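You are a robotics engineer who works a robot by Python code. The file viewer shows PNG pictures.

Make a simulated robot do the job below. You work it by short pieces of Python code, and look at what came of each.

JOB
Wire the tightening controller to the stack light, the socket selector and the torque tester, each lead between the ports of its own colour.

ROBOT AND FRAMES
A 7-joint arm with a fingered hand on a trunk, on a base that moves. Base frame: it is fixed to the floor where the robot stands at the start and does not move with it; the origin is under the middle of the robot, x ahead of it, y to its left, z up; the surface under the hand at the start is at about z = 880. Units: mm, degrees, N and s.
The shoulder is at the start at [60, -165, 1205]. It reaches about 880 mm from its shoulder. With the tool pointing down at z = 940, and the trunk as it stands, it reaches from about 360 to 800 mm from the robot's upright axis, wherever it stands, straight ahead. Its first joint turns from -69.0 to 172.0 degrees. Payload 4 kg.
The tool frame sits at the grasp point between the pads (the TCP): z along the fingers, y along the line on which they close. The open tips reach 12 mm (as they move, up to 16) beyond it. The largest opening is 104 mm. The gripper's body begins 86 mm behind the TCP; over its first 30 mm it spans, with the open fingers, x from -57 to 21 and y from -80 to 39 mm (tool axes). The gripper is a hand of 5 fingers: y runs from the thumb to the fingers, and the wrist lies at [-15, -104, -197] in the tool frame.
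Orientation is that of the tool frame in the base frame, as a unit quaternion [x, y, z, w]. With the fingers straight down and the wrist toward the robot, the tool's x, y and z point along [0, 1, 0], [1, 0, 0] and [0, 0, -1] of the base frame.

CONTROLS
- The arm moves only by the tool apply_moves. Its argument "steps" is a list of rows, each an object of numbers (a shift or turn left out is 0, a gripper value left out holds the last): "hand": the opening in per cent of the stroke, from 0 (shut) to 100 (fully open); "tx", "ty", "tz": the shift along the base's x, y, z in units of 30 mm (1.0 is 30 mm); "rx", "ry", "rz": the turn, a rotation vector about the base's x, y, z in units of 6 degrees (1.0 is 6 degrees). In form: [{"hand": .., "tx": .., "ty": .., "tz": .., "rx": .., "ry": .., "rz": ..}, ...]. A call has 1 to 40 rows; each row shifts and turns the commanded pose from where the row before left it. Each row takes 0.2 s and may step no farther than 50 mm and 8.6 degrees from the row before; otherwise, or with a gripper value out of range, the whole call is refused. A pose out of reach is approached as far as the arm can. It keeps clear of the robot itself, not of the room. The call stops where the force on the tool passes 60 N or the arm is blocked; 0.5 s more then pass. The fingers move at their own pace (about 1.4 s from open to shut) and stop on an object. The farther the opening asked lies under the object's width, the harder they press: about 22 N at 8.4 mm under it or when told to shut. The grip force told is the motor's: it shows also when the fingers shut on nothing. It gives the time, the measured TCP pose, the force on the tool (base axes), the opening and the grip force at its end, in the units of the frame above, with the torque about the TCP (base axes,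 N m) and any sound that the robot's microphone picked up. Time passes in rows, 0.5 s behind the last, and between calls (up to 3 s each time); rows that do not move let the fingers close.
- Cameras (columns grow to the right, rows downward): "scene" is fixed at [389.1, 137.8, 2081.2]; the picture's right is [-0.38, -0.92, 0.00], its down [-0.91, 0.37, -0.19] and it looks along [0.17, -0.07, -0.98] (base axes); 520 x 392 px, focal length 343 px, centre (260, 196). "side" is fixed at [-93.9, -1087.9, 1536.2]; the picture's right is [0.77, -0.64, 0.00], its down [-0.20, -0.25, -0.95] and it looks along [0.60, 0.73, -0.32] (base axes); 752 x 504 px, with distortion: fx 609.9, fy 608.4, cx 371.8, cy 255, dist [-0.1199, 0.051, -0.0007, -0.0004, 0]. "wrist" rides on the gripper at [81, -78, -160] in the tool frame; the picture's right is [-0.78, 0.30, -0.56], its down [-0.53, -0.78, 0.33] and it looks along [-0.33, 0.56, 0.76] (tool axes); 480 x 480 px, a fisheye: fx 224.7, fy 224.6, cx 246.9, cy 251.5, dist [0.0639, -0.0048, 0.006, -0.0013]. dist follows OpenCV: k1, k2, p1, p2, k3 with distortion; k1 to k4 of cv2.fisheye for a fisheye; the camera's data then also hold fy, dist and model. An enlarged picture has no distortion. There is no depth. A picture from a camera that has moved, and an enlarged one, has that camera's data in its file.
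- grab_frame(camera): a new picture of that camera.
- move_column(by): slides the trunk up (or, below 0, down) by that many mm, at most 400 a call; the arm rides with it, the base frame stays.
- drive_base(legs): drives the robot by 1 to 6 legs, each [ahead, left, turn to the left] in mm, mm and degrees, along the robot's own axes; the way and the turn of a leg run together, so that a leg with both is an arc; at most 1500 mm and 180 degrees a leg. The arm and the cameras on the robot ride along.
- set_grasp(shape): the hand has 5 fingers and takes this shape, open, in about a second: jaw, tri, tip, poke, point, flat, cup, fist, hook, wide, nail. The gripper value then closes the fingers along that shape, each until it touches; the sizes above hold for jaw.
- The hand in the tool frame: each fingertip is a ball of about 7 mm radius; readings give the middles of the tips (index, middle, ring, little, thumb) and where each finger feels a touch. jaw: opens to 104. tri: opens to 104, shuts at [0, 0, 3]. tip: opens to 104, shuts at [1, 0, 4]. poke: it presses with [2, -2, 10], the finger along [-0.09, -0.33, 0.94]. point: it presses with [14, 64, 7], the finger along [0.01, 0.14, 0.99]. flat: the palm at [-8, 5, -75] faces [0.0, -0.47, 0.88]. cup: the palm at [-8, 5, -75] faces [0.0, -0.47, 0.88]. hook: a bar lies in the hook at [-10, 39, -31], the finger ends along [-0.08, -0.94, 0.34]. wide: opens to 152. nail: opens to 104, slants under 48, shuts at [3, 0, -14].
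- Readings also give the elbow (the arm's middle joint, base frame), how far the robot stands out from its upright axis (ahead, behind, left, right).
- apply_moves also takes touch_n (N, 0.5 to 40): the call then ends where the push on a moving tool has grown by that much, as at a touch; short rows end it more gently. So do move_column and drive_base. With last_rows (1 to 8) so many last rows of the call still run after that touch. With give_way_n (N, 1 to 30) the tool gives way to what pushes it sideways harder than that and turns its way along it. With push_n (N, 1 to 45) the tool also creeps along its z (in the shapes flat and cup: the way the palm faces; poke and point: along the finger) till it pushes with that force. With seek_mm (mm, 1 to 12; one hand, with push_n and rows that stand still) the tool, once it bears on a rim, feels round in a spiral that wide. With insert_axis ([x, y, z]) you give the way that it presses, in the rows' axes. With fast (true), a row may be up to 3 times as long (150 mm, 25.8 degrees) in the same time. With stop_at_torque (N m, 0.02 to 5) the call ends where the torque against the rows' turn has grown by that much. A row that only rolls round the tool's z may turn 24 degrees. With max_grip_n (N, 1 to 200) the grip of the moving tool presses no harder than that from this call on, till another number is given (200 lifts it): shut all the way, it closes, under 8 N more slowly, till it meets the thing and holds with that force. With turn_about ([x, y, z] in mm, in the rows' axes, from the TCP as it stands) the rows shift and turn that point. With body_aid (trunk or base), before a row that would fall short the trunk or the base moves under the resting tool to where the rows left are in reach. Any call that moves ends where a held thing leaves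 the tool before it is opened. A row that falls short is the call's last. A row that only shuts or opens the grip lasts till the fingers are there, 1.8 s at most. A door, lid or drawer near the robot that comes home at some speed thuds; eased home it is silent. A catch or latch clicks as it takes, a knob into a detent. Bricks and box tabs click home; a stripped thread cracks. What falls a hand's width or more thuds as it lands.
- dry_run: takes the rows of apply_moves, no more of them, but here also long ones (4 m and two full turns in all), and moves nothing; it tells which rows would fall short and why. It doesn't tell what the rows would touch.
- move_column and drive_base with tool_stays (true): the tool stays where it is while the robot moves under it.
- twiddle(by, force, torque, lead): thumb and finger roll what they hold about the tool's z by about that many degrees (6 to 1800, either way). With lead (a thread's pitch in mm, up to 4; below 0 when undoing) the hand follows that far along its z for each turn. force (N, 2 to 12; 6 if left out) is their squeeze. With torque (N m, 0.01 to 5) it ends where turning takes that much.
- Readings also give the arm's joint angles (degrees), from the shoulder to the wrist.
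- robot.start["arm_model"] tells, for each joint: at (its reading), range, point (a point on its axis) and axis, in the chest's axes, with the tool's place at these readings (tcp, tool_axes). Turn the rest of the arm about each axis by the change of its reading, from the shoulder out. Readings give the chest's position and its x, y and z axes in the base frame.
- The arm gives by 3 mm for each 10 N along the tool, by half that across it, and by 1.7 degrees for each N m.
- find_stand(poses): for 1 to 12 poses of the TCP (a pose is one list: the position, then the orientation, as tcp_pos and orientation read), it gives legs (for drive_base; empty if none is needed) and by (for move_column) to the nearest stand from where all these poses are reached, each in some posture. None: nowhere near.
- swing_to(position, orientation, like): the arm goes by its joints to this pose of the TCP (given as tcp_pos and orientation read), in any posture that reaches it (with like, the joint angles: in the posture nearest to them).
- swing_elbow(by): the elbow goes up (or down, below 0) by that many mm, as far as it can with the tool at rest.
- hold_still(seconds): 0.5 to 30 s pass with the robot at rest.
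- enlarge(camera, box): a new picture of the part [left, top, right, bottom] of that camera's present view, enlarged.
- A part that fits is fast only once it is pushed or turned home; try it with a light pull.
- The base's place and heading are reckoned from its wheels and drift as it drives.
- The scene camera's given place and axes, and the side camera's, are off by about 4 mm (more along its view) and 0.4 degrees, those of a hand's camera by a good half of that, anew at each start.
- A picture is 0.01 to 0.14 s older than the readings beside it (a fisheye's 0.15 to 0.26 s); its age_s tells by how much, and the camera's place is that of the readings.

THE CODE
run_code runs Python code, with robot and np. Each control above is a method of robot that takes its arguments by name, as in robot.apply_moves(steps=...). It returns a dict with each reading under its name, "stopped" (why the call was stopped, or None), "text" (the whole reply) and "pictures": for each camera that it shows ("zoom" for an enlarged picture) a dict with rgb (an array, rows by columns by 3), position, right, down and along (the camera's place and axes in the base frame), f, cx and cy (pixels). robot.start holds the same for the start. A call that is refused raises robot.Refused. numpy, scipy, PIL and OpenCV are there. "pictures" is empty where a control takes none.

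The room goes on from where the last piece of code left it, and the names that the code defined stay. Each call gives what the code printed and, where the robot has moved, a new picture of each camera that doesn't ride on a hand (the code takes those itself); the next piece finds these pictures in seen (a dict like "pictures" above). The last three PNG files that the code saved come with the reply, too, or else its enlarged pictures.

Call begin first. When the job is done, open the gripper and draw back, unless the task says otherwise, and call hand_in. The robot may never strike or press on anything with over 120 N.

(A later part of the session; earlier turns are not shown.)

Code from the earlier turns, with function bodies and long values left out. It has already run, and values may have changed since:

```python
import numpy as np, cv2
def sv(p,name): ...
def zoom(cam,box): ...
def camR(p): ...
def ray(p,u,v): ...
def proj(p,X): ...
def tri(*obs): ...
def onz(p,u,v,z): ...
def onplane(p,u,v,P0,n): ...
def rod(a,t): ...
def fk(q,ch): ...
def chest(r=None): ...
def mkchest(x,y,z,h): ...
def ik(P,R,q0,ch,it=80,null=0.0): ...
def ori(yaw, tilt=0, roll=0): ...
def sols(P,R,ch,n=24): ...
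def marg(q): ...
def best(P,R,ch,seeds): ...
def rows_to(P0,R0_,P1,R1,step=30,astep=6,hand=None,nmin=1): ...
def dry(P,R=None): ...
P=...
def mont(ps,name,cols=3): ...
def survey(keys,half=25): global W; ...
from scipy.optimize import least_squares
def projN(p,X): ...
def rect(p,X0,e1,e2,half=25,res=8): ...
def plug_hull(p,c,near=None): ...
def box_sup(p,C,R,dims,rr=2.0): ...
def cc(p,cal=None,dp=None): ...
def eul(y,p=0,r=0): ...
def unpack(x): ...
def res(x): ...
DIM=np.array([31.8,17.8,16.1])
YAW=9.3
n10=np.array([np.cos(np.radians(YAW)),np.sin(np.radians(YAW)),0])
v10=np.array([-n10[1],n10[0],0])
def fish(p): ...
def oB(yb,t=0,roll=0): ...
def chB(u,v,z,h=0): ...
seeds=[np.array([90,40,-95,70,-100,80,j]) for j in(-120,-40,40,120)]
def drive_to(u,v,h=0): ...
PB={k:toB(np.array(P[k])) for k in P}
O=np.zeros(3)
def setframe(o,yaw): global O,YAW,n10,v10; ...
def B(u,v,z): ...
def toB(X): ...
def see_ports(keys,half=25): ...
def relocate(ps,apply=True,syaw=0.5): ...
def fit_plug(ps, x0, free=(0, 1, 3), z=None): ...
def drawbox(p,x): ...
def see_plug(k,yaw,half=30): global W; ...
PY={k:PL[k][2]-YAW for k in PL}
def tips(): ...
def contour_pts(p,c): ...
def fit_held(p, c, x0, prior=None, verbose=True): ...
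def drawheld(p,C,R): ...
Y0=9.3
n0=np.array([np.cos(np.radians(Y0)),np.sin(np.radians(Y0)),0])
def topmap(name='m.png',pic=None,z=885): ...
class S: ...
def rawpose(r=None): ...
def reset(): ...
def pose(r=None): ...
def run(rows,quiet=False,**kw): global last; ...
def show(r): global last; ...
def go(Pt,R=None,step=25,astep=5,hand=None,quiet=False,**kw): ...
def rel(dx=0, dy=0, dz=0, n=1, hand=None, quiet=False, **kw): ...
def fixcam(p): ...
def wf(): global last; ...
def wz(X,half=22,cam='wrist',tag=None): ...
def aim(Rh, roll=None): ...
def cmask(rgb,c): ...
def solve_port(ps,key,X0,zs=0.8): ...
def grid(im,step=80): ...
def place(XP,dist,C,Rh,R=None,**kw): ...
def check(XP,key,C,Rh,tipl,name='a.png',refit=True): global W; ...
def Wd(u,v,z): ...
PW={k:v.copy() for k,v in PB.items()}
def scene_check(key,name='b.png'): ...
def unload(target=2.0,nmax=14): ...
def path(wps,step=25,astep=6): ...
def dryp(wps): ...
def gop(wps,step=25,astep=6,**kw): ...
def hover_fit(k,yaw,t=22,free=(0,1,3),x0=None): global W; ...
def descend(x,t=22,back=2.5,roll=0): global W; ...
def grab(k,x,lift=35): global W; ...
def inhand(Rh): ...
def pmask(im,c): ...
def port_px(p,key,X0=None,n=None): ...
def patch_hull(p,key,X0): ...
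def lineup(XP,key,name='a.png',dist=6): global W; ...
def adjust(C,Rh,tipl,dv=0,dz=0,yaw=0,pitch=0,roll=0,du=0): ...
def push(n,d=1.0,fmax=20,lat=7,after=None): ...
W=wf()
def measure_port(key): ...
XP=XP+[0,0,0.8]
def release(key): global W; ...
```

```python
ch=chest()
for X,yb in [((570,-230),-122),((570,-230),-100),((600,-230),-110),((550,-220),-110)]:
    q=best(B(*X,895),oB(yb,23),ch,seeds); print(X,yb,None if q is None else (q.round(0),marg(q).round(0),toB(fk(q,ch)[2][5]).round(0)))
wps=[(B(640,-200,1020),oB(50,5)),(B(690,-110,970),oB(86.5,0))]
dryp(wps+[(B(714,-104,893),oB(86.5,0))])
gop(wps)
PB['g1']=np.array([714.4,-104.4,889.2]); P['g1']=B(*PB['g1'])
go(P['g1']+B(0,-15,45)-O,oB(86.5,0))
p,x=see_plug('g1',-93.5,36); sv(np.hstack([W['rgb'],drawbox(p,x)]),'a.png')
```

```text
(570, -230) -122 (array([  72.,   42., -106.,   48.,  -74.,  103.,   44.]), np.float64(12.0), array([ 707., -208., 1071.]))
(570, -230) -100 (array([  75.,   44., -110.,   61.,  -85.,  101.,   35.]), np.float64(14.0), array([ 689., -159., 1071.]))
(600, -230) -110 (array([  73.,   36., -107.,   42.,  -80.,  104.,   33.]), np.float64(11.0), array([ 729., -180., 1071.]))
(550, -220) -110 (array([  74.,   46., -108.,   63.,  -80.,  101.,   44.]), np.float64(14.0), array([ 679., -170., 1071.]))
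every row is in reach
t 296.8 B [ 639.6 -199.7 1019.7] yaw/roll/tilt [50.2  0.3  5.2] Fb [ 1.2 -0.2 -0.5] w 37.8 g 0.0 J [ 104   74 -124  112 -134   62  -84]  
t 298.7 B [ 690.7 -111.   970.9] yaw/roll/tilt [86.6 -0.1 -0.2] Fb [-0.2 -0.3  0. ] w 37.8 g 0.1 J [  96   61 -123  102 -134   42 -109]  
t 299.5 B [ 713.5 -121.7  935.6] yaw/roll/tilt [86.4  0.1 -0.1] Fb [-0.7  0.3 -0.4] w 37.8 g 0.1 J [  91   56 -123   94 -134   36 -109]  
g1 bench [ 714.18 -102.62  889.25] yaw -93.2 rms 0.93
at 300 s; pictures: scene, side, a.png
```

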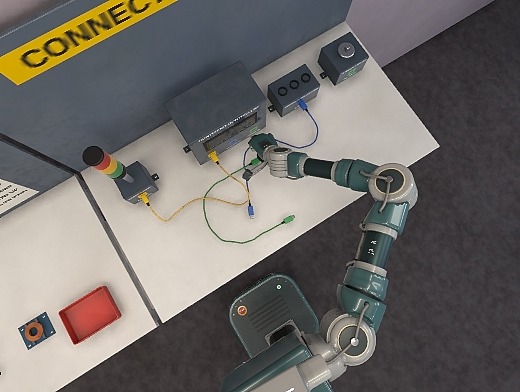

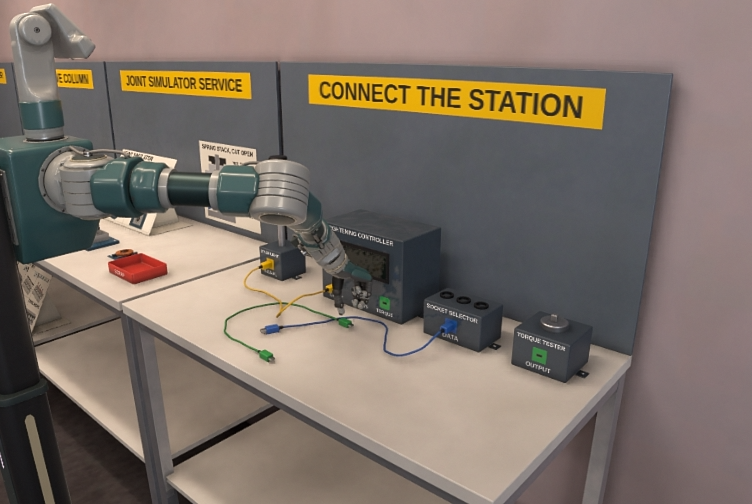

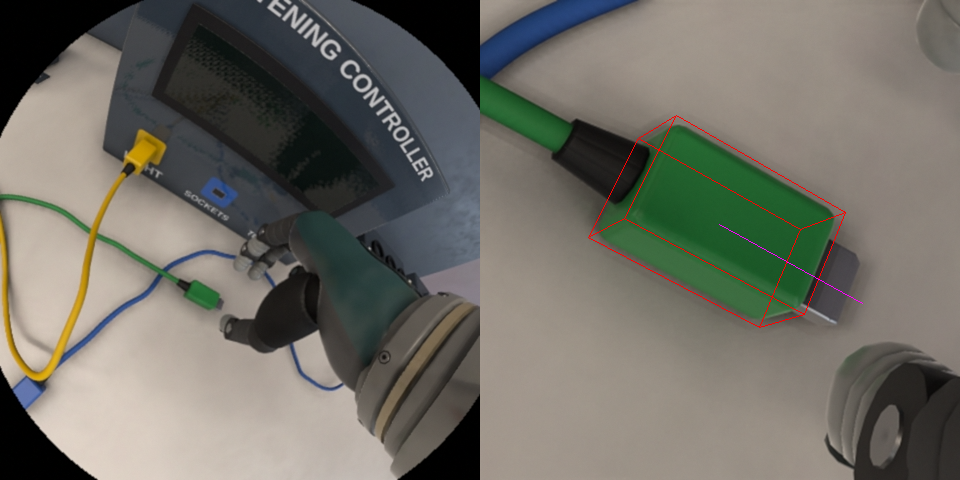

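```python
R=oB(PY['g1']+180,0)
go(P['g1']+[0,0,22],R,hand=34,step=10)
go(P['g1']+[0,0,8],R,step=5,touch_n=3)
go(P['g1']+[0,0,0],R,step=1,touch_n=2); tips()
rel(dz=1.0,quiet=True); rel(hand=22,quiet=True); rel(hand=0); tips()
rel(dz=20,n=3)
gop([(B(660,-160,915),oB(75,0)),(B(575,-235,910),oB(72,0))],step=10,astep=3); tips()
W=wf(); sv(W,'a.png')
```

```text
t 301.0 B [ 713.2 -100.7  910.4] yaw/roll/tilt [86.3  0.1 -0.2] Fb [1.  0.9 0.5] w 34.3 g 0.1 J [  87   54 -121   92 -139   37 -104]  
t 302.1 B [ 713.4 -102.1  898.2] yaw/roll/tilt [86.4 -0.1 -0.1] Fb [ 0.3  0.1 -0.8] w 34.6 g 0.1 J [  85   53 -121   91 -140   36 -103]  
t 304.2 B [ 714.5 -102.4  892.4] yaw/roll/tilt [86.4  0.  -0.2] Fb [-0.3 -0.8  1. ] w 35.2 g 0.0 J [  84   52 -121   90 -141   35 -103] STOP stopped in row 8: the force on the tool changed by as much as was asked; the commanded pos 
[[9.1, 25.0, 4.0], [-9.4, 24.9, 4.5], [-25.5, -7.1, -55.7], [-36.5, -7.0, -61.3], [-0.5, -25.5, 2.9]] None
t 306.5 B [ 714.2 -102.1  893. ] yaw/roll/tilt [86.3  0.1 -0.2] Fb [ 0.5 -0.2  0.9] w 13.9 g 22.0 J [  84   52 -121   90 -141   35 -103]  
[[8.8, 13.9, 3.9], [-8.3, 14.0, 2.5], [-24.2, -5.3, -63.7], [-37.0, -4.4, -69.0], [0.7, -13.0, 2.1]] [[9.7, 10.2, 4.3], [-7.7, 9.7, 2.0], None, None, [0.6, -8.0, 3.3]]
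t 308.3 B [ 714.1 -102.   912.3] yaw/roll/tilt [86.5  0.2 -0.2] Fb [0.2 0.3 0.5] w 13.5 g 22.5 J [  87   54 -121   92 -138   37 -105]  
t 310.3 B [ 657.8 -159.6  915.2] yaw/roll/tilt [75.1  0.4 -0.1] Fb [-0.3 -0.   0.1] w 13.8 g 22.4 J [  86   65 -119  102 -144   44  -96]  
t 313.0 B [ 576.1 -233.9  909.8] yaw/roll/tilt [71.8 -0.4 -0. ] Fb [-1.2  0.6 -0.2] w 13.8 g 22.0 J [  83   82 -120  109 -152   40  -97]  
[[8.4, 14.2, 4.1], [-8.3, 14.7, 3.6], [-25.0, -4.4, -65.5], [-37.1, -4.7, -69.6], [0.7, -13.0, 2.1]] [[8.3, 9.2, 4.3], [-7.7, 9.8, 3.0], None, None, [0.8, -8.1, 1.9]]
at 313 s; pictures: scene, side, a.png
```

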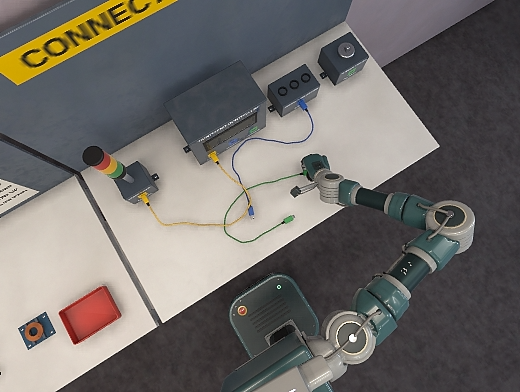

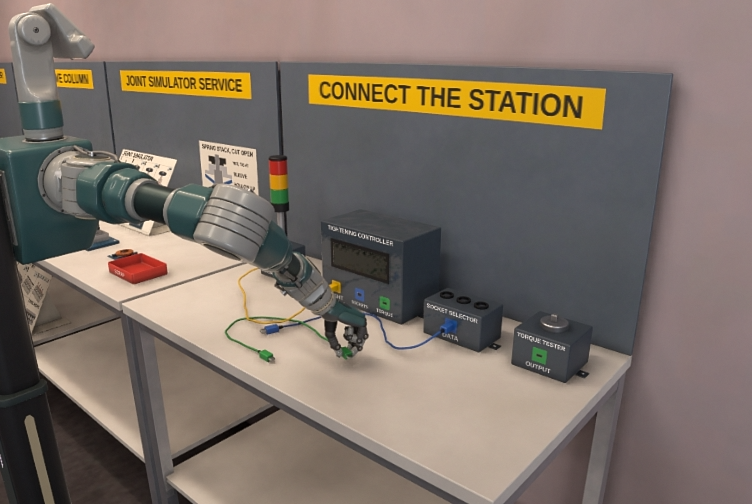

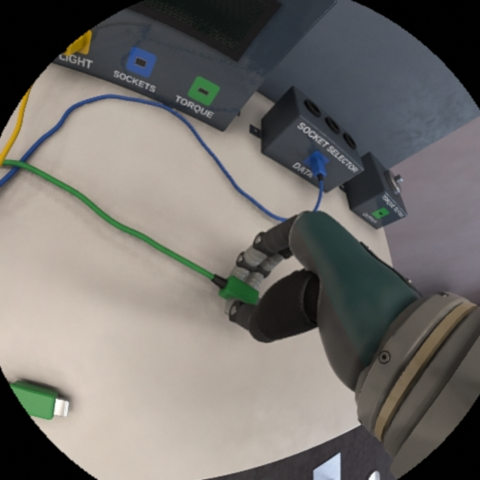

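```python
rel(dz=-12,n=3,quiet=True); rel(dz=-8,n=8,touch_n=2)
rel(dz=0.5,quiet=True); rel(hand=20,quiet=True); rel(hand=30,quiet=True); rel(hand=40)
rel(dz=60,n=4)
W=wf(); X=B(576,-234,889.2); p=wz(X,45,tag='g1'); sv(np.hstack([W['rgb'],p['rgb']]),'a.png')
go(B(600,-380,1080),oB(0,15))
topmap()
```

```text
t 316.6 B [ 574.8 -234.8  891.9] yaw/roll/tilt [71.8 -0.2 -0.1] Fb [-0.   0.4  0. ] w 14.8 g 22.0 J [  80   80 -120  107 -155   38  -94] STOP stopped in row 8: the force on the tool changed by as much as was asked; the commanded pos 
t 319.5 B [ 574.8 -234.6  893.1] yaw/roll/tilt [71.8 -0.2  0. ] Fb [ 0.2 -0.4  1. ] w 40.4 g 0.0 J [  80   80 -120  107 -155   38  -94]  
t 320.8 B [ 575.8 -233.9  952. ] yaw/roll/tilt [71.8 -0.2  0. ] Fb [ 0.3  0.8 -0.7] w 40.6 g 0.0 J [  86   86 -116  113 -144   44 -106]  
t 324.6 B [ 600.2 -380.9 1078.1] yaw/roll/tilt [ 0.1  0.  14.8] Fb [0.5 0.2 0.8] w 40.6 g 0.0 J [  93   86 -100  101 -131   82  -64]
at 325 s; pictures: scene, side, a.png, m.png
```

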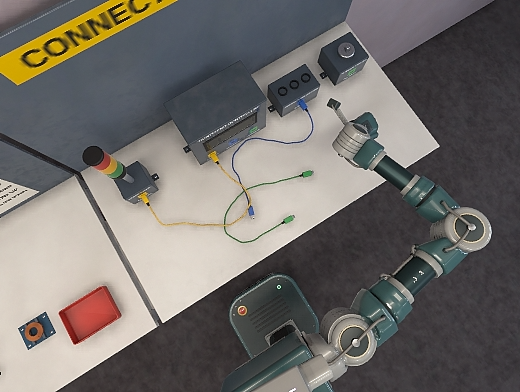

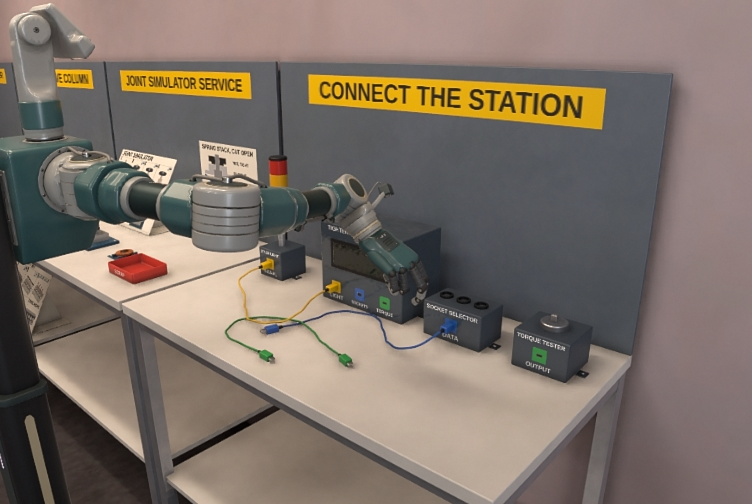

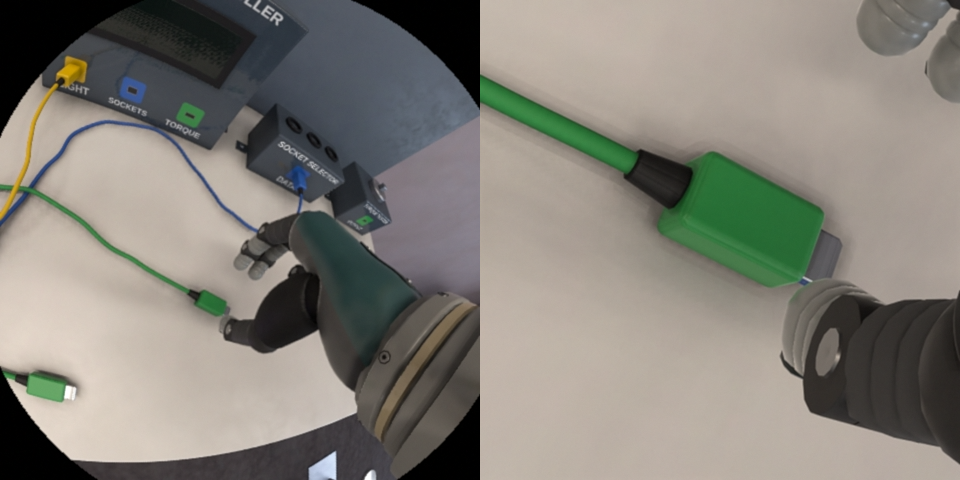

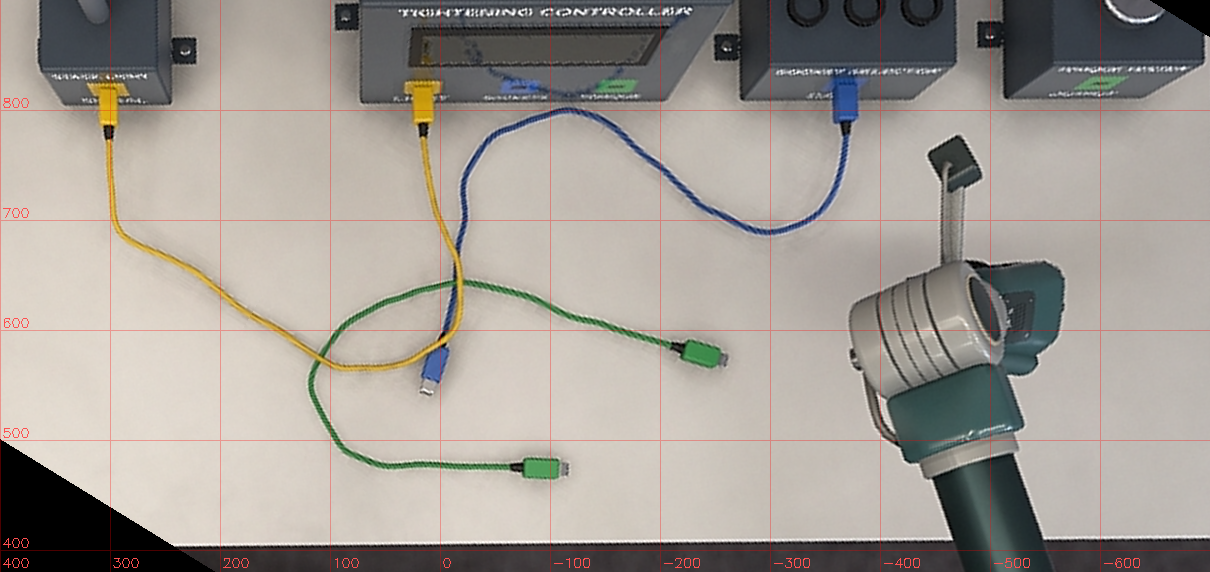

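```python
PB['g1']=np.array([577,-233,889.2]); P['g1']=B(*PB['g1'])
wps=[(B(570,-280,1010),oB(-50,18)),(B(575,-225,960),oB(-104,20))]
dryp(wps+[(B(577,-233,895),oB(-104,21))])
gop(wps)
p,x=hover_fit('g1',-104,t=21); sv(np.hstack([W['rgb'],drawbox(p,x)]),'b.png')
```

```text
every row is in reach
t 326.9 B [ 569.9 -279.  1011.5] yaw/roll/tilt [-49.9   0.1  18.2] Fb [ 0.5 -1.1 -0.2] w 40.6 g 0.0 J [  82   65 -102   98 -116  108    0]  
t 329.3 B [ 575.2 -226.1  960. ] yaw/roll/tilt [-104.2    0.2   20.2] Fb [-0.3 -0.   0. ] w 40.6 g 0.0 J [  82   49 -106   68  -81  108   40]  
t 330.1 B [ 588.9 -216.4  933.8] yaw/roll/tilt [-104.2    0.2   21. ] Fb [ 0.4 -0.2 -0.8] w 37.6 g 0.1 J [  78   44 -107   61  -82  106   38]  
g1 flat [ 575.12 -234.36  889.25] [-106.67    0.      0.  ] 0.49
g1 free [ 574.79 -234.3   888.38] [-106.92   -0.89    0.45] 0.32
at 331 s; pictures: scene, side, b.png
```

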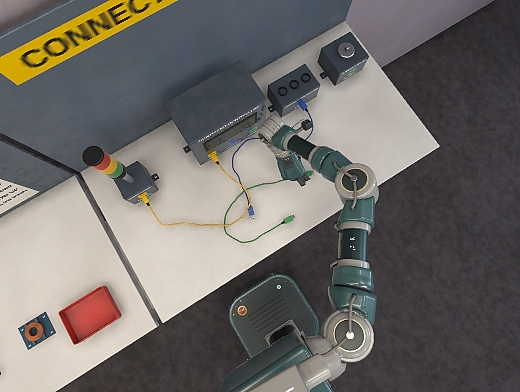

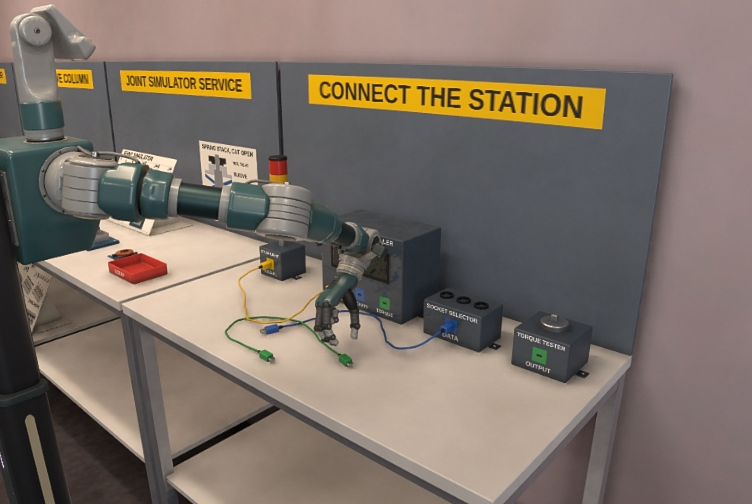

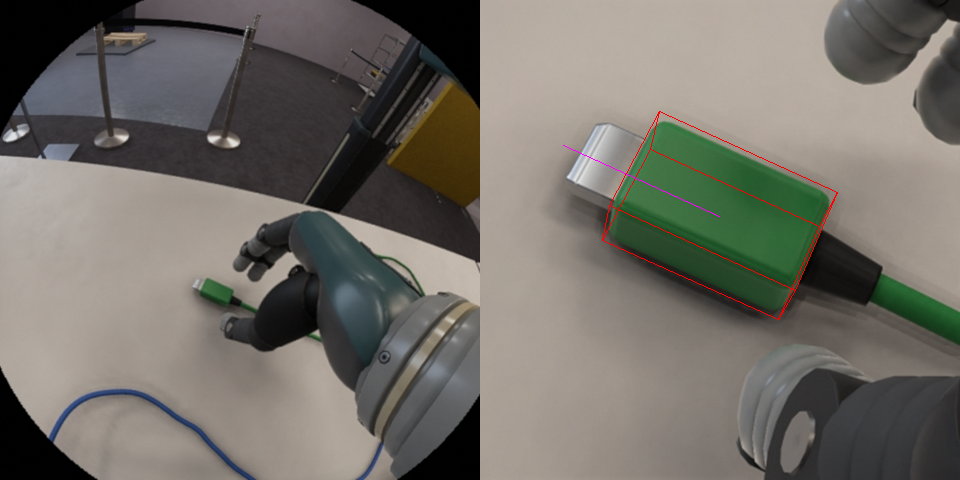

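```python
G=descend(x,t=21,back=3)
W=wf(); pref=wz(x[:3],40,tag='gref'); iref,_=rect(cc(pref),x[:3]+eul(x[3])[:,0]*14,-eul(x[3])[:,1],-eul(x[3])[:,0],20,16)
d=x[:3]+eul(x[3])[:,0]*20-cc(pref)['position']; d=eul(-x[3])@d; print('ref slopes',d[1]/d[2],d[0]/d[2])
C,Rh=grab('g1',x)
sv(iref,'b.png')
```

```text
t 331.4 B [ 577.  -230.9  917.1] yaw/roll/tilt [-106.7    0.    20.9] Fb [ 0.8  1.1 -0.6] w 35.4 g 0.0 J [  76   46 -107   61  -81  104   38]  
t 332.6 B [ 577.3 -229.   899.9] yaw/roll/tilt [-106.7    0.    20.9] Fb [-1.1  1.  -0.7] w 35.3 g 0.1 J [  75   44 -107   58  -82  102   37]  
t 334.6 B [ 578.5 -229.8  896.8] yaw/roll/tilt [-106.7   -0.1   20.9] Fb [0.6 0.2 3.1] w 35.2 g 0.1 J [  74   44 -107   57  -82  102   37] STOP stopped in row 8: the force on the tool changed by as much as was asked; the commanded pos 
G [ 576.34 -230.28  895.28]
[[8.5, 25.5, 3.2], [-9.1, 24.2, 3.6], [-25.0, -6.9, -56.3], [-35.5, -8.5, -62.3], [-0.1, -26.1, 2.7]] [None, [-12.6, 23.1, 11.8], None, None, None]
ref slopes 0.4181548796715307 -0.046854486420092586
before [0.96 0.99 8.41] 1.25
t 338.1 B [ 575.6 -229.1  897.1] yaw/roll/tilt [-106.7    0.    20.9] Fb [-0.4 -0.5  0.4] w 18.2 g 21.6 J [  74   44 -107   58  -82  102   37]  
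[[7.9, 15.2, 2.7], [-8.5, 15.3, 3.7], [-25.2, -4.3, -65.4], [-36.7, -5.9, -70.4], [0.9, -12.3, 1.3]] [[8.3, 10.7, 3.6], [-8.7, 10.5, 2.9], None, None, [1.0, -7.0, 2.4]]
held [0.99 2.65 7.48] rot [ 1.9   3.31 -2.  ] rms 1.31
t 340.0 B [ 577.7 -230.   931.7] yaw/roll/tilt [-106.7    0.    20.9] Fb [-0.3 -0.  -0.4] w 18.1 g 22.1 J [  78   47 -106   62  -81  105   39]  
[[7.9, 15.2, 2.7], [-8.5, 15.3, 3.7], [-25.2, -4.3, -65.4], [-36.7, -5.9, -70.4], [0.9, -12.3, 1.3]] [[8.7, 10.5, 3.3], [-8.6, 9.4, 2.5], None, None, [1.1, -6.7, 1.8]]
held [0.63 3.08 8.23] rot [-1.02 -0.02 -0.56] rms 1.32
hand yaw/roll/tilt for a level plug [-2.4 -0.  17. ]
at 341 s; pictures: scene, side, a.png, b.png
```

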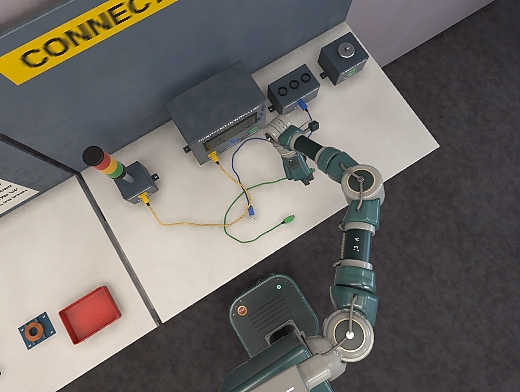

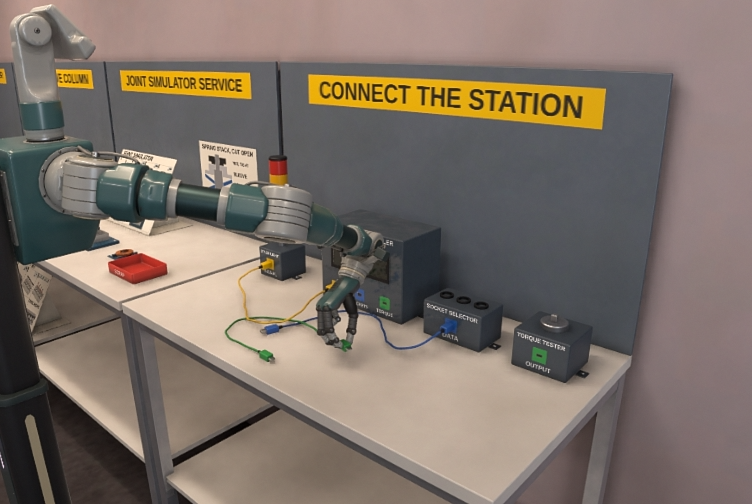

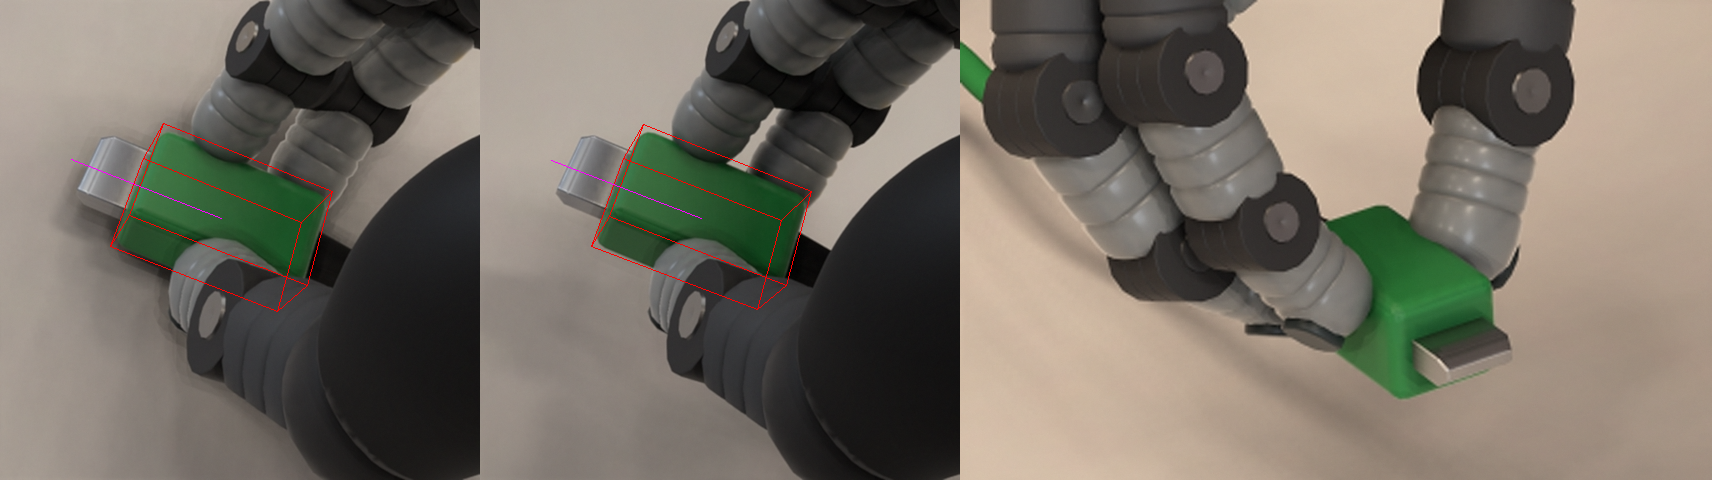

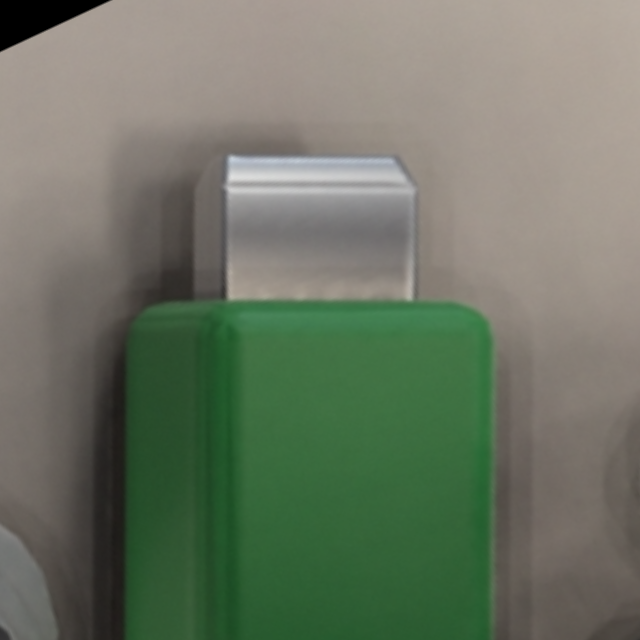

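```python
def heldview(C,Rh,k,name='b.png'):
    global W
    W=wf(); tp,tR=pose(); A=tR@Rh; X=tp+tR@C
    p=wz(X+A[:,0]*6,40,tag=k); q=cc(p)
    i1,_=rect(q,X+A[:,0]*8,-A[:,1],-A[:,0],20,16); d=A.T@(X+A[:,0]*20-q['position']); print('wrist slopes',(d[1]/d[2]).round(2),(d[0]/d[2]).round(2))
    Xw=Wd(*toB(X)); Aw=eul(Y0-YAW)@A
    ps_=wz(Xw+SDOFF,12,'side'); d=Aw.T@(Xw-ps_['position']); d/=np.linalg.norm(d); print('side dir in plug',d)
    if abs(d[0])>abs(d[1]): i2,_=rect(ps_,Xw+SDOFF+Aw[:,0]*20,Aw[:,1]*np.sign(-d[0]),-Aw[:,2],20,16)
    else: i2,_=rect(ps_,Xw+SDOFF,Aw[:,0]*np.sign(d[1]),-Aw[:,2],40,8)
    out=np.hstack([i1,i2]); o=out.copy()
    for k_ in range(0,1280,32): cv2.line(o,(k_,0),(k_,639),(255,0,0),1); cv2.line(o,(0,k_),(1279,k_),(255,0,0),1)
    sv(cv2.addWeighted(out,0.8,o,0.2,0),name)
SDOFF=np.zeros(3)
def RhOf(yaw,roll,tilt): return oB(yaw,tilt,roll).T@eul(YAW)
heldview(C,RhOf(-2,0,20),'g1')
```

```text
wrist slopes 0.42 -0.0
side dir in plug [-0.77  0.46 -0.45]
at 341 s; pictures: scene, side, b.png
```

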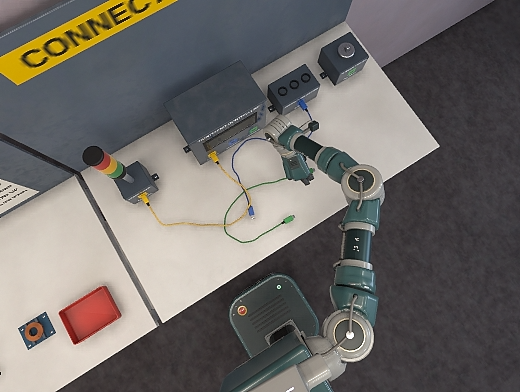

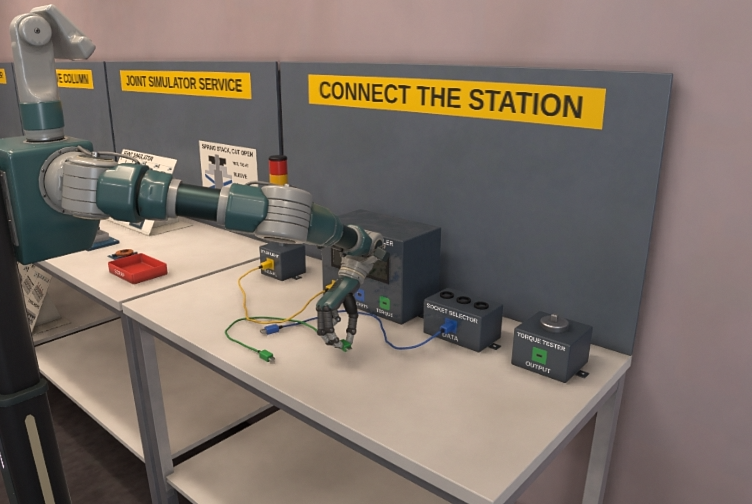

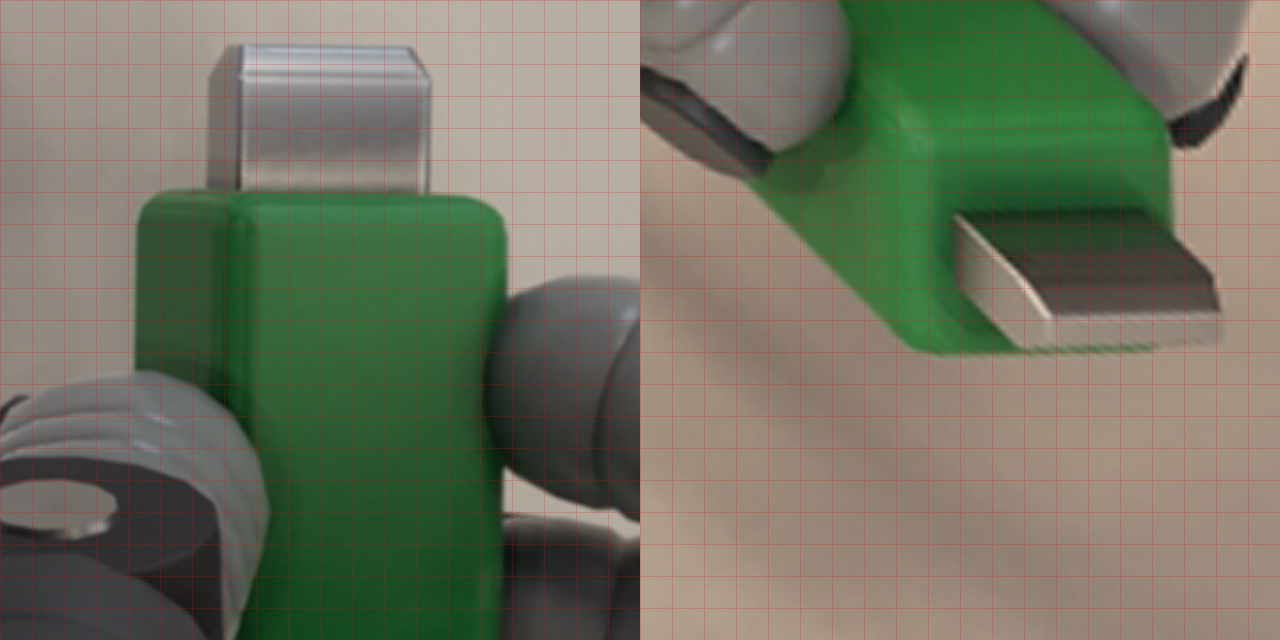

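```python
def fitC(k,C,Rh,zprior=0.7):
    global W
    W=wf(); p=wz(pose()[0]+pose()[1]@C,42,tag=k); plug_hull(p,k[0]); q=cc(p); tp,tR=p['tcp']
    def f(y):
        e=box_sup(q,tp+tR@(C+y),tR@Rh,DIM,2.5)[0]-p['sup']
        e=np.where(e>0,np.sign(e)*np.sqrt(np.log1p((e/1.5)**2))*1.5,e)
        return np.r_[e,y/np.array([2,2,zprior])]
    s=least_squares(f,np.zeros(3)); print('C',C+s.x); return C+s.x
Rh=RhOf(-1,-2,20.7); C=fitC('g1',np.array([0.6,2.5,7.3]),Rh)
gop([(B(600,-210,965),oB(-75,21)),(B(630,-190,970),oB(-36,21))],step=15,astep=4)
heldview(C,Rh,'g1')
```

```text
C [0.87 2.31 7.35]
t 343.6 B [ 598.1 -210.1  964.5] yaw/roll/tilt [-75.3  -0.1  21.2] Fb [-0.4  0.1  0.2] w 17.8 g 22.5 J [  84   47 -110   79  -95  107   25]  
t 346.1 B [ 628.8 -190.3  969.1] yaw/roll/tilt [-36.1  -0.1  21. ] Fb [ 0.4 -0.1 -0.2] w 17.8 g 21.7 J [  89   49 -117   95 -115   99    4]  
wrist slopes 0.46 -0.02
side dir in plug [ 0.17  0.88 -0.45]
at 347 s; pictures: scene, side, b.png
```

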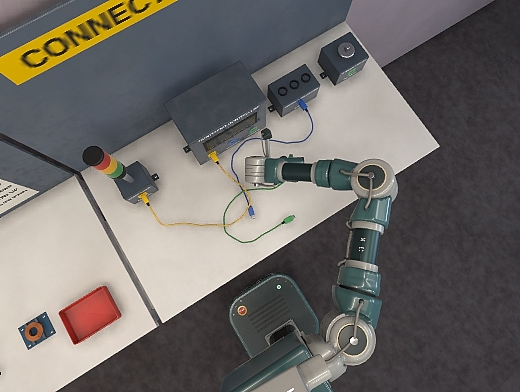

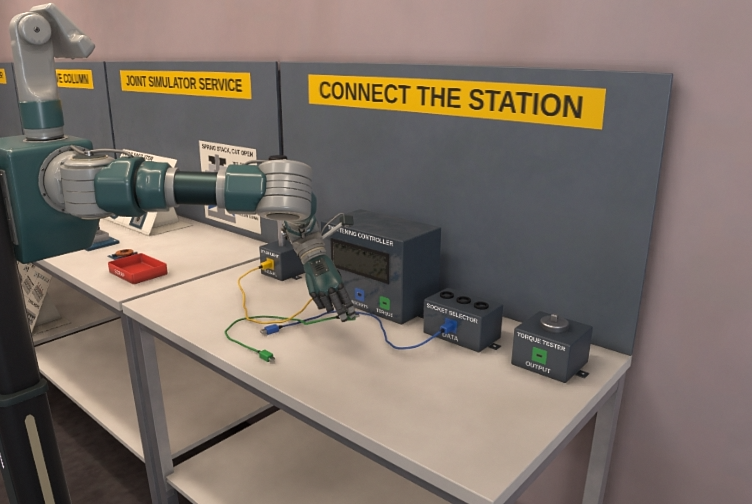

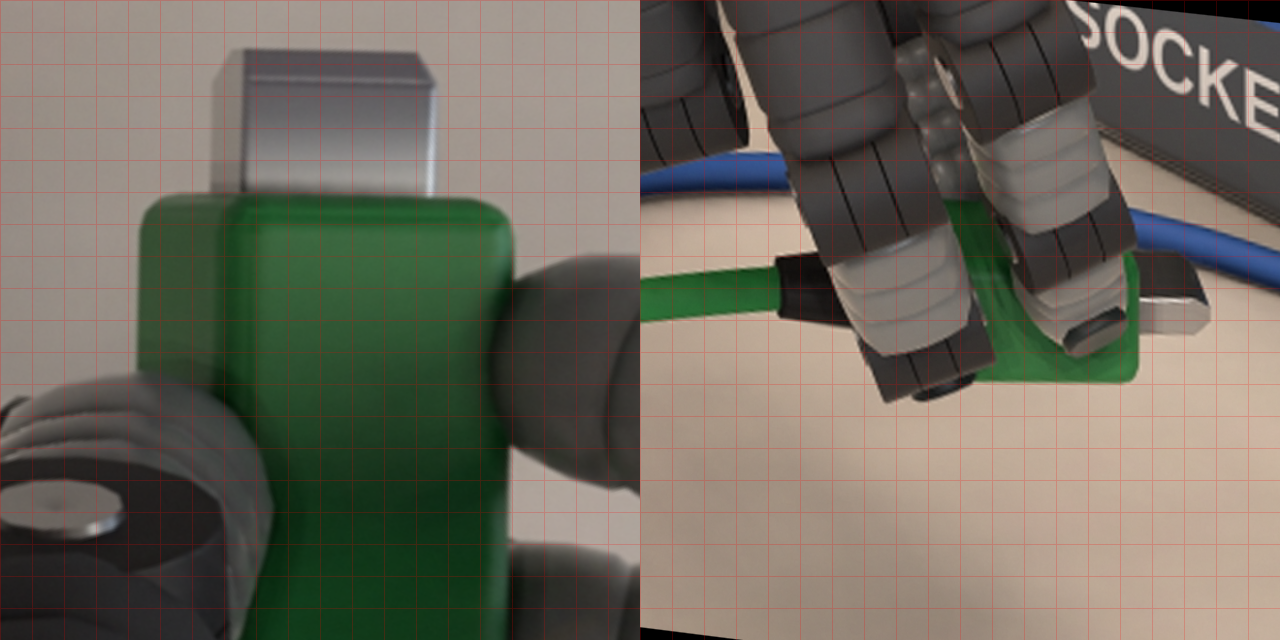

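```python
Rh=RhOf(0.3,-1.5,20.9); Ri=aim(Rh)
go(B(680,-154,971),Ri,step=15,astep=4)
XP,ps=measure_port('Gc')
C=fitC('g1',C,Rh)
XP[2]=max(XP[2],O[2]+926.0)
place(XP,15.9+9+16,C,Rh,Ri,step=8,touch_n=3)
place(XP,15.9+9+7,C,Rh,Ri,step=3,touch_n=3)
lineup(XP,'Gc')
tp,tR=pose(); sv(wz(tp+tR@[81,-78,-160],30,'side'),'b.png')
```

```text
t 349.0 B [ 680.3 -154.2  970.2] yaw/roll/tilt [ 0.3 -1.8 21. ] Fb [ 0.1 -0.2 -0.8] w 18.0 g 21.6 J [  92   50 -122  102 -133   85  -19]  
Gc bench [ 805.84 -154.29  925.93] yaw -0.06 size 32.25 cost 7.5 [array([32.2, 32.1]), array([32.5, 32.1]), array([32.2, 31.8]), array([32.2, 31.6])]
Gc bench [ 805.82 -154.28  925.89] yaw -0.05 size 32.21 cost 7.4 [array([32.1, 32.1]), array([32.5, 32.2]), array([32.2, 31.9]), array([32.4, 31.9])]
C [0.45 2.16 7.87]
t 356.9 B [ 762.3 -152.4  934.1] yaw/roll/tilt [ 0.7 -1.7 20.8] Fb [-0.1  0.9  0.6] w 17.2 g 22.1 J [  86   38 -120   78 -129   76  -26]  
t 358.0 B [ 770.6 -153.3  932.9] yaw/roll/tilt [ 0.7 -1.7 20.8] Fb [0.5 1.1 0.3] w 17.2 g 22.2 J [  86   37 -120   76 -129   75  -27]  
slopes dv/dz: wrist 0.45 scene 0.19; du/dz: wrist -0.10 scene -0.35; 16 px/mm
at 362 s; pictures: scene, side, a.png, b.png
```

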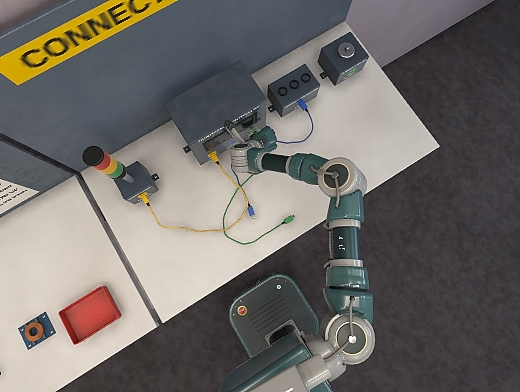

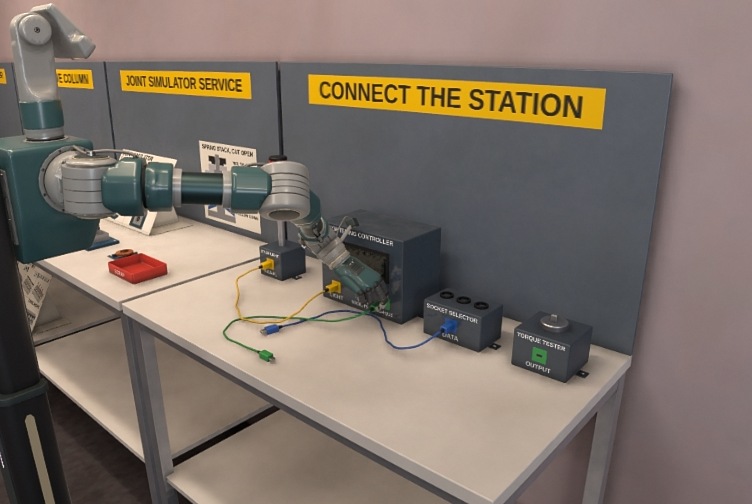

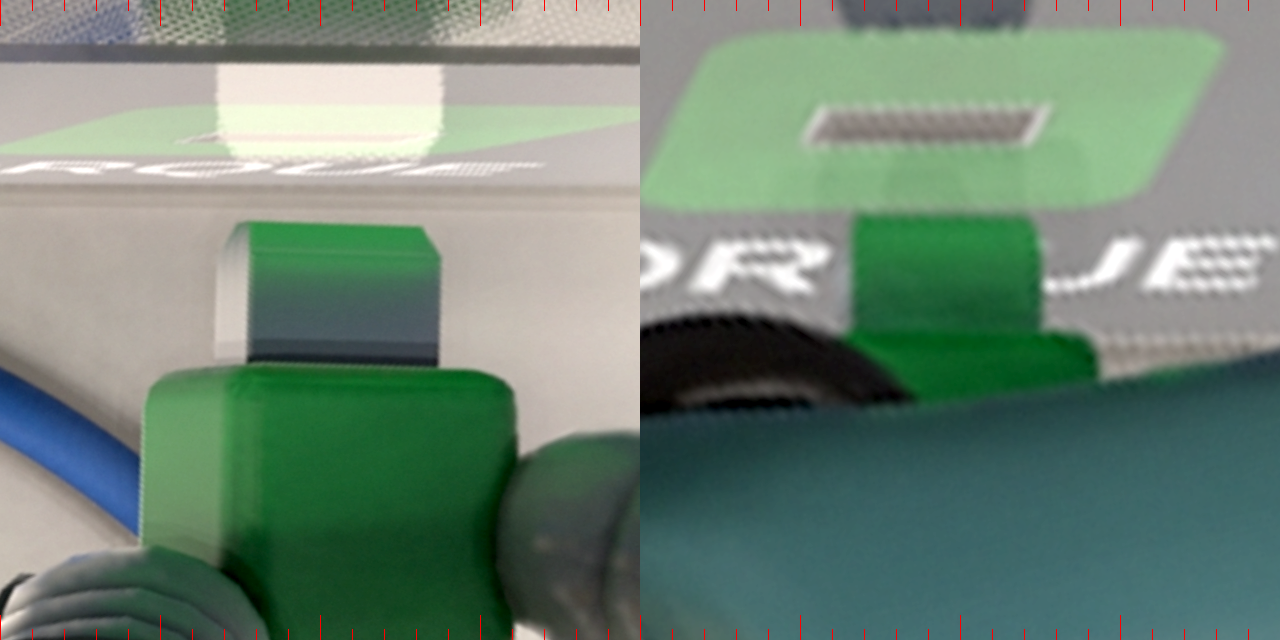

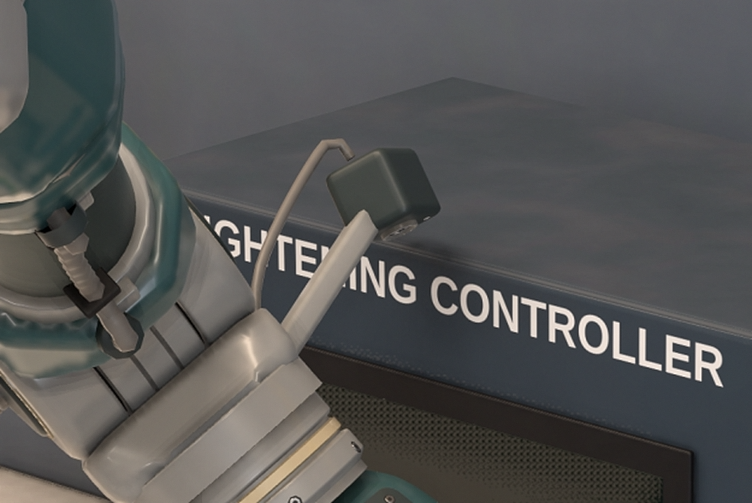

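```python
adjust(C,Rh,9,dv=0.9,dz=0.3,yaw=1.3,du=2.0)
lineup(XP,'Gc','b.png')
push(8,1.5,7); tips()
lineup(XP,'Gc')
```

```text
t 365.1 B [ 772.  -151.5  934.1] yaw/roll/tilt [ 1.9 -1.2 20.9] Fb [0.5 0.2 1. ] w 17.2 g 21.8 J [  86   38 -120   76 -129   74  -28]  
slopes dv/dz: wrist 0.45 scene 0.19; du/dz: wrist -0.10 scene -0.35; 16 px/mm
0 [ 772.7 -152.1  934.3] F [-0.2  0.2 -0.3] T [-0.01, -0.02, 0.04] w 17.2 []
1 [ 775.1 -151.2  934.7] F [ 0.1 -0.1 -1. ] T [0.02, 0.04, 0.03] w 16.6 []
2 [ 775.5 -151.2  933.9] F [ 0.1  0.3 -0.2] T [-0.01, 0.03, -0.04] w 16.6 []
3 [ 776.6 -151.5  932.5] F [-1.4 -0.2  0.2] T [0.01, -0.01, -0.03] w 16.6 []
4 [ 778.9 -153.   933.6] F [-2.8 -0.6  0.6] T [0.01, 0.01, -0.02] w 16.6 []
5 [ 778.3 -152.8  933.6] F [-4.4 -0.2  0.9] T [-0.04, -0.02, -0.04] w 16.7 []
6 [ 780.1 -152.6  934.5] F [-5.9 -0.5  1.2] T [0.01, 0.06, -0.07] w 16.7 []
7 [ 781.3 -152.1  933.4] F [-7.9 -0.8  1.4] T [-0.03, 0.0, 0.01] w 17.5 []
[[8.1, 14.0, 2.4], [-9.9, 13.9, 2.7], [-25.2, -4.3, -65.4], [-36.7, -5.9, -70.4], [-1.0, -13.3, 1.6]] [[6.9, 10.3, 4.6], [-9.7, 10.0, 1.5], None, None, [-0.8, -7.8, 1.6]]
slopes dv/dz: wrist 0.45 scene 0.19; du/dz: wrist -0.05 scene -0.35; 16 px/mm
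at 372 s; pictures: scene, side, b.png, a.png
```

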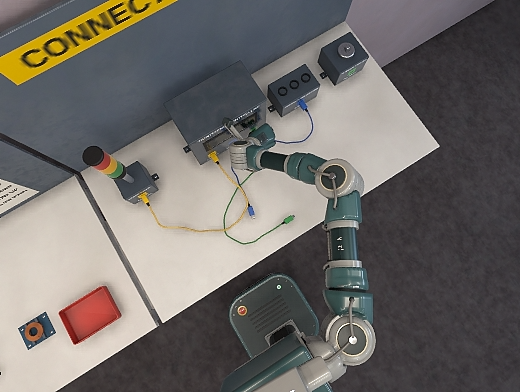

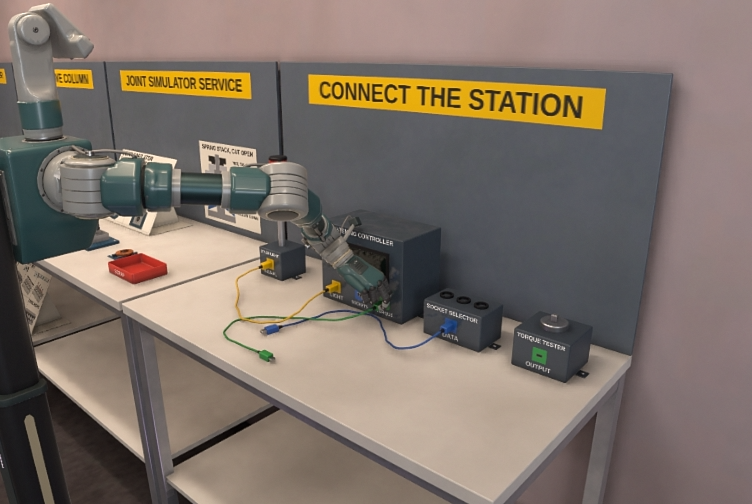

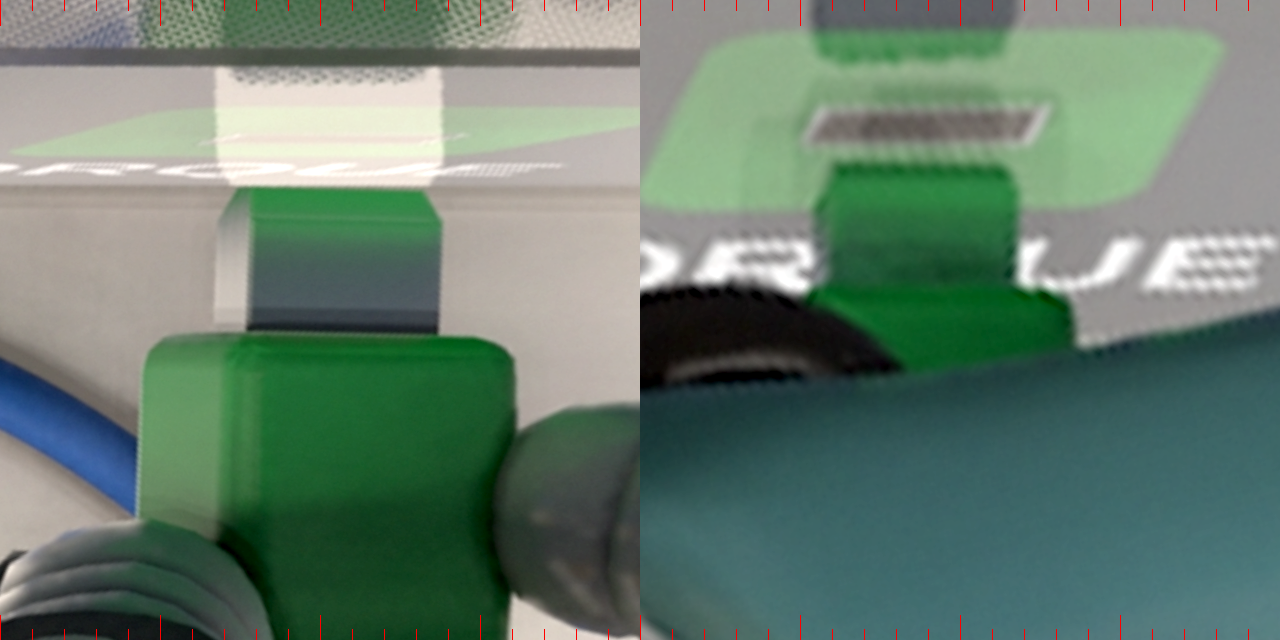

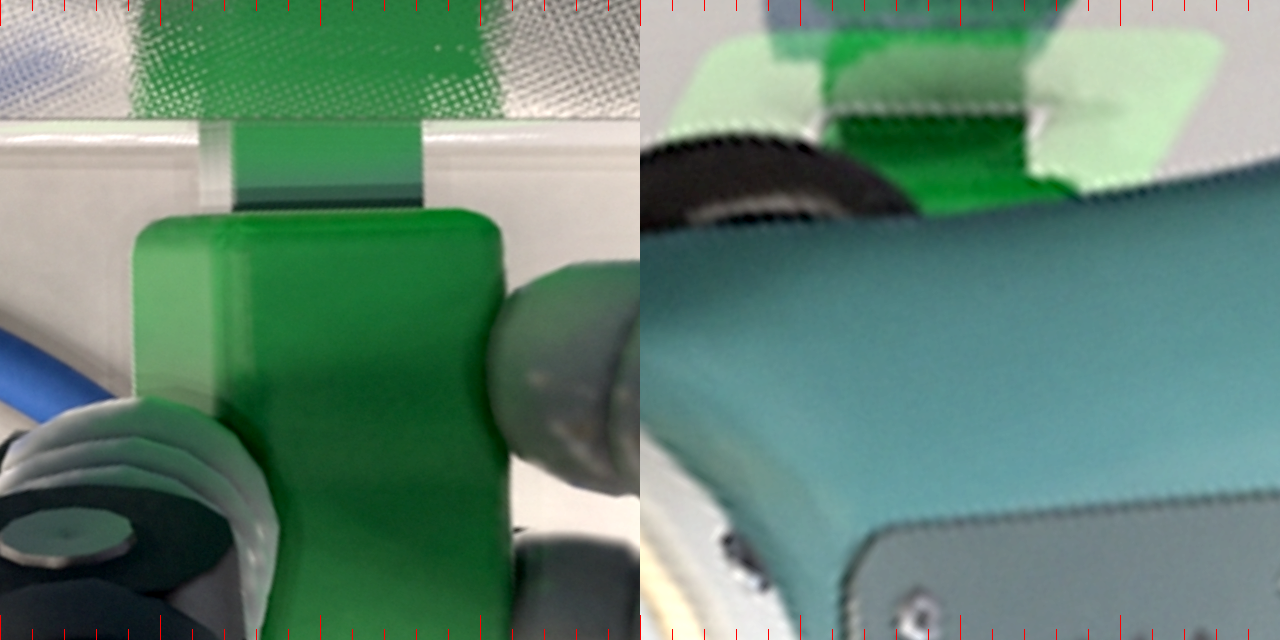

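```python
push(10,1.2,19,after=2); tips()
lineup(XP,'Gc')
```

```text
0 [ 781.9 -152.5  934.7] F [-8.5 -0.   2. ] T [-0.02, 0.05, 0.0] w 17.6 []
1 [ 782.2 -152.9  934.6] F [-10.4   0.    1.6] T [0.03, 0.02, -0.01] w 17.6 []
2 [ 783.8 -153.6  933.8] F [-11.8  -0.2   2.8] T [-0.01, 0.04, -0.06] w 17.1 []
3 [ 784.1 -153.4  933.6] F [-13.2  -1.1   2.5] T [-0.03, 0.1, -0.02] w 17.1 []
4 [ 786.9 -151.1  933.4] F [-11.6  -0.3   1.5] T [-0.03, 0.01, -0.01] w 17.7 ['heard: snap']
5 [ 787.1 -151.   933.2] F [-13.1  -0.6   2.3] T [0.02, 0.03, -0.04] w 17.8 []
6 [ 787.9 -152.3  934.5] F [-14.5   0.6   1.9] T [-0.03, 0.04, 0.0] w 17.6 []
[[8.1, 14.0, 2.4], [-9.3, 13.9, 2.2], [-25.2, -4.3, -65.4], [-36.7, -5.9, -70.4], [0.2, -12.7, 2.4]] [[8.3, 9.9, 4.0], [-10.2, 9.2, 2.3], None, None, [-0.1, -7.7, 2.2]]
slopes dv/dz: wrist 0.45 scene 0.19; du/dz: wrist -0.02 scene -0.35; 16 px/mm
at 378 s; pictures: scene, side, a.png
```

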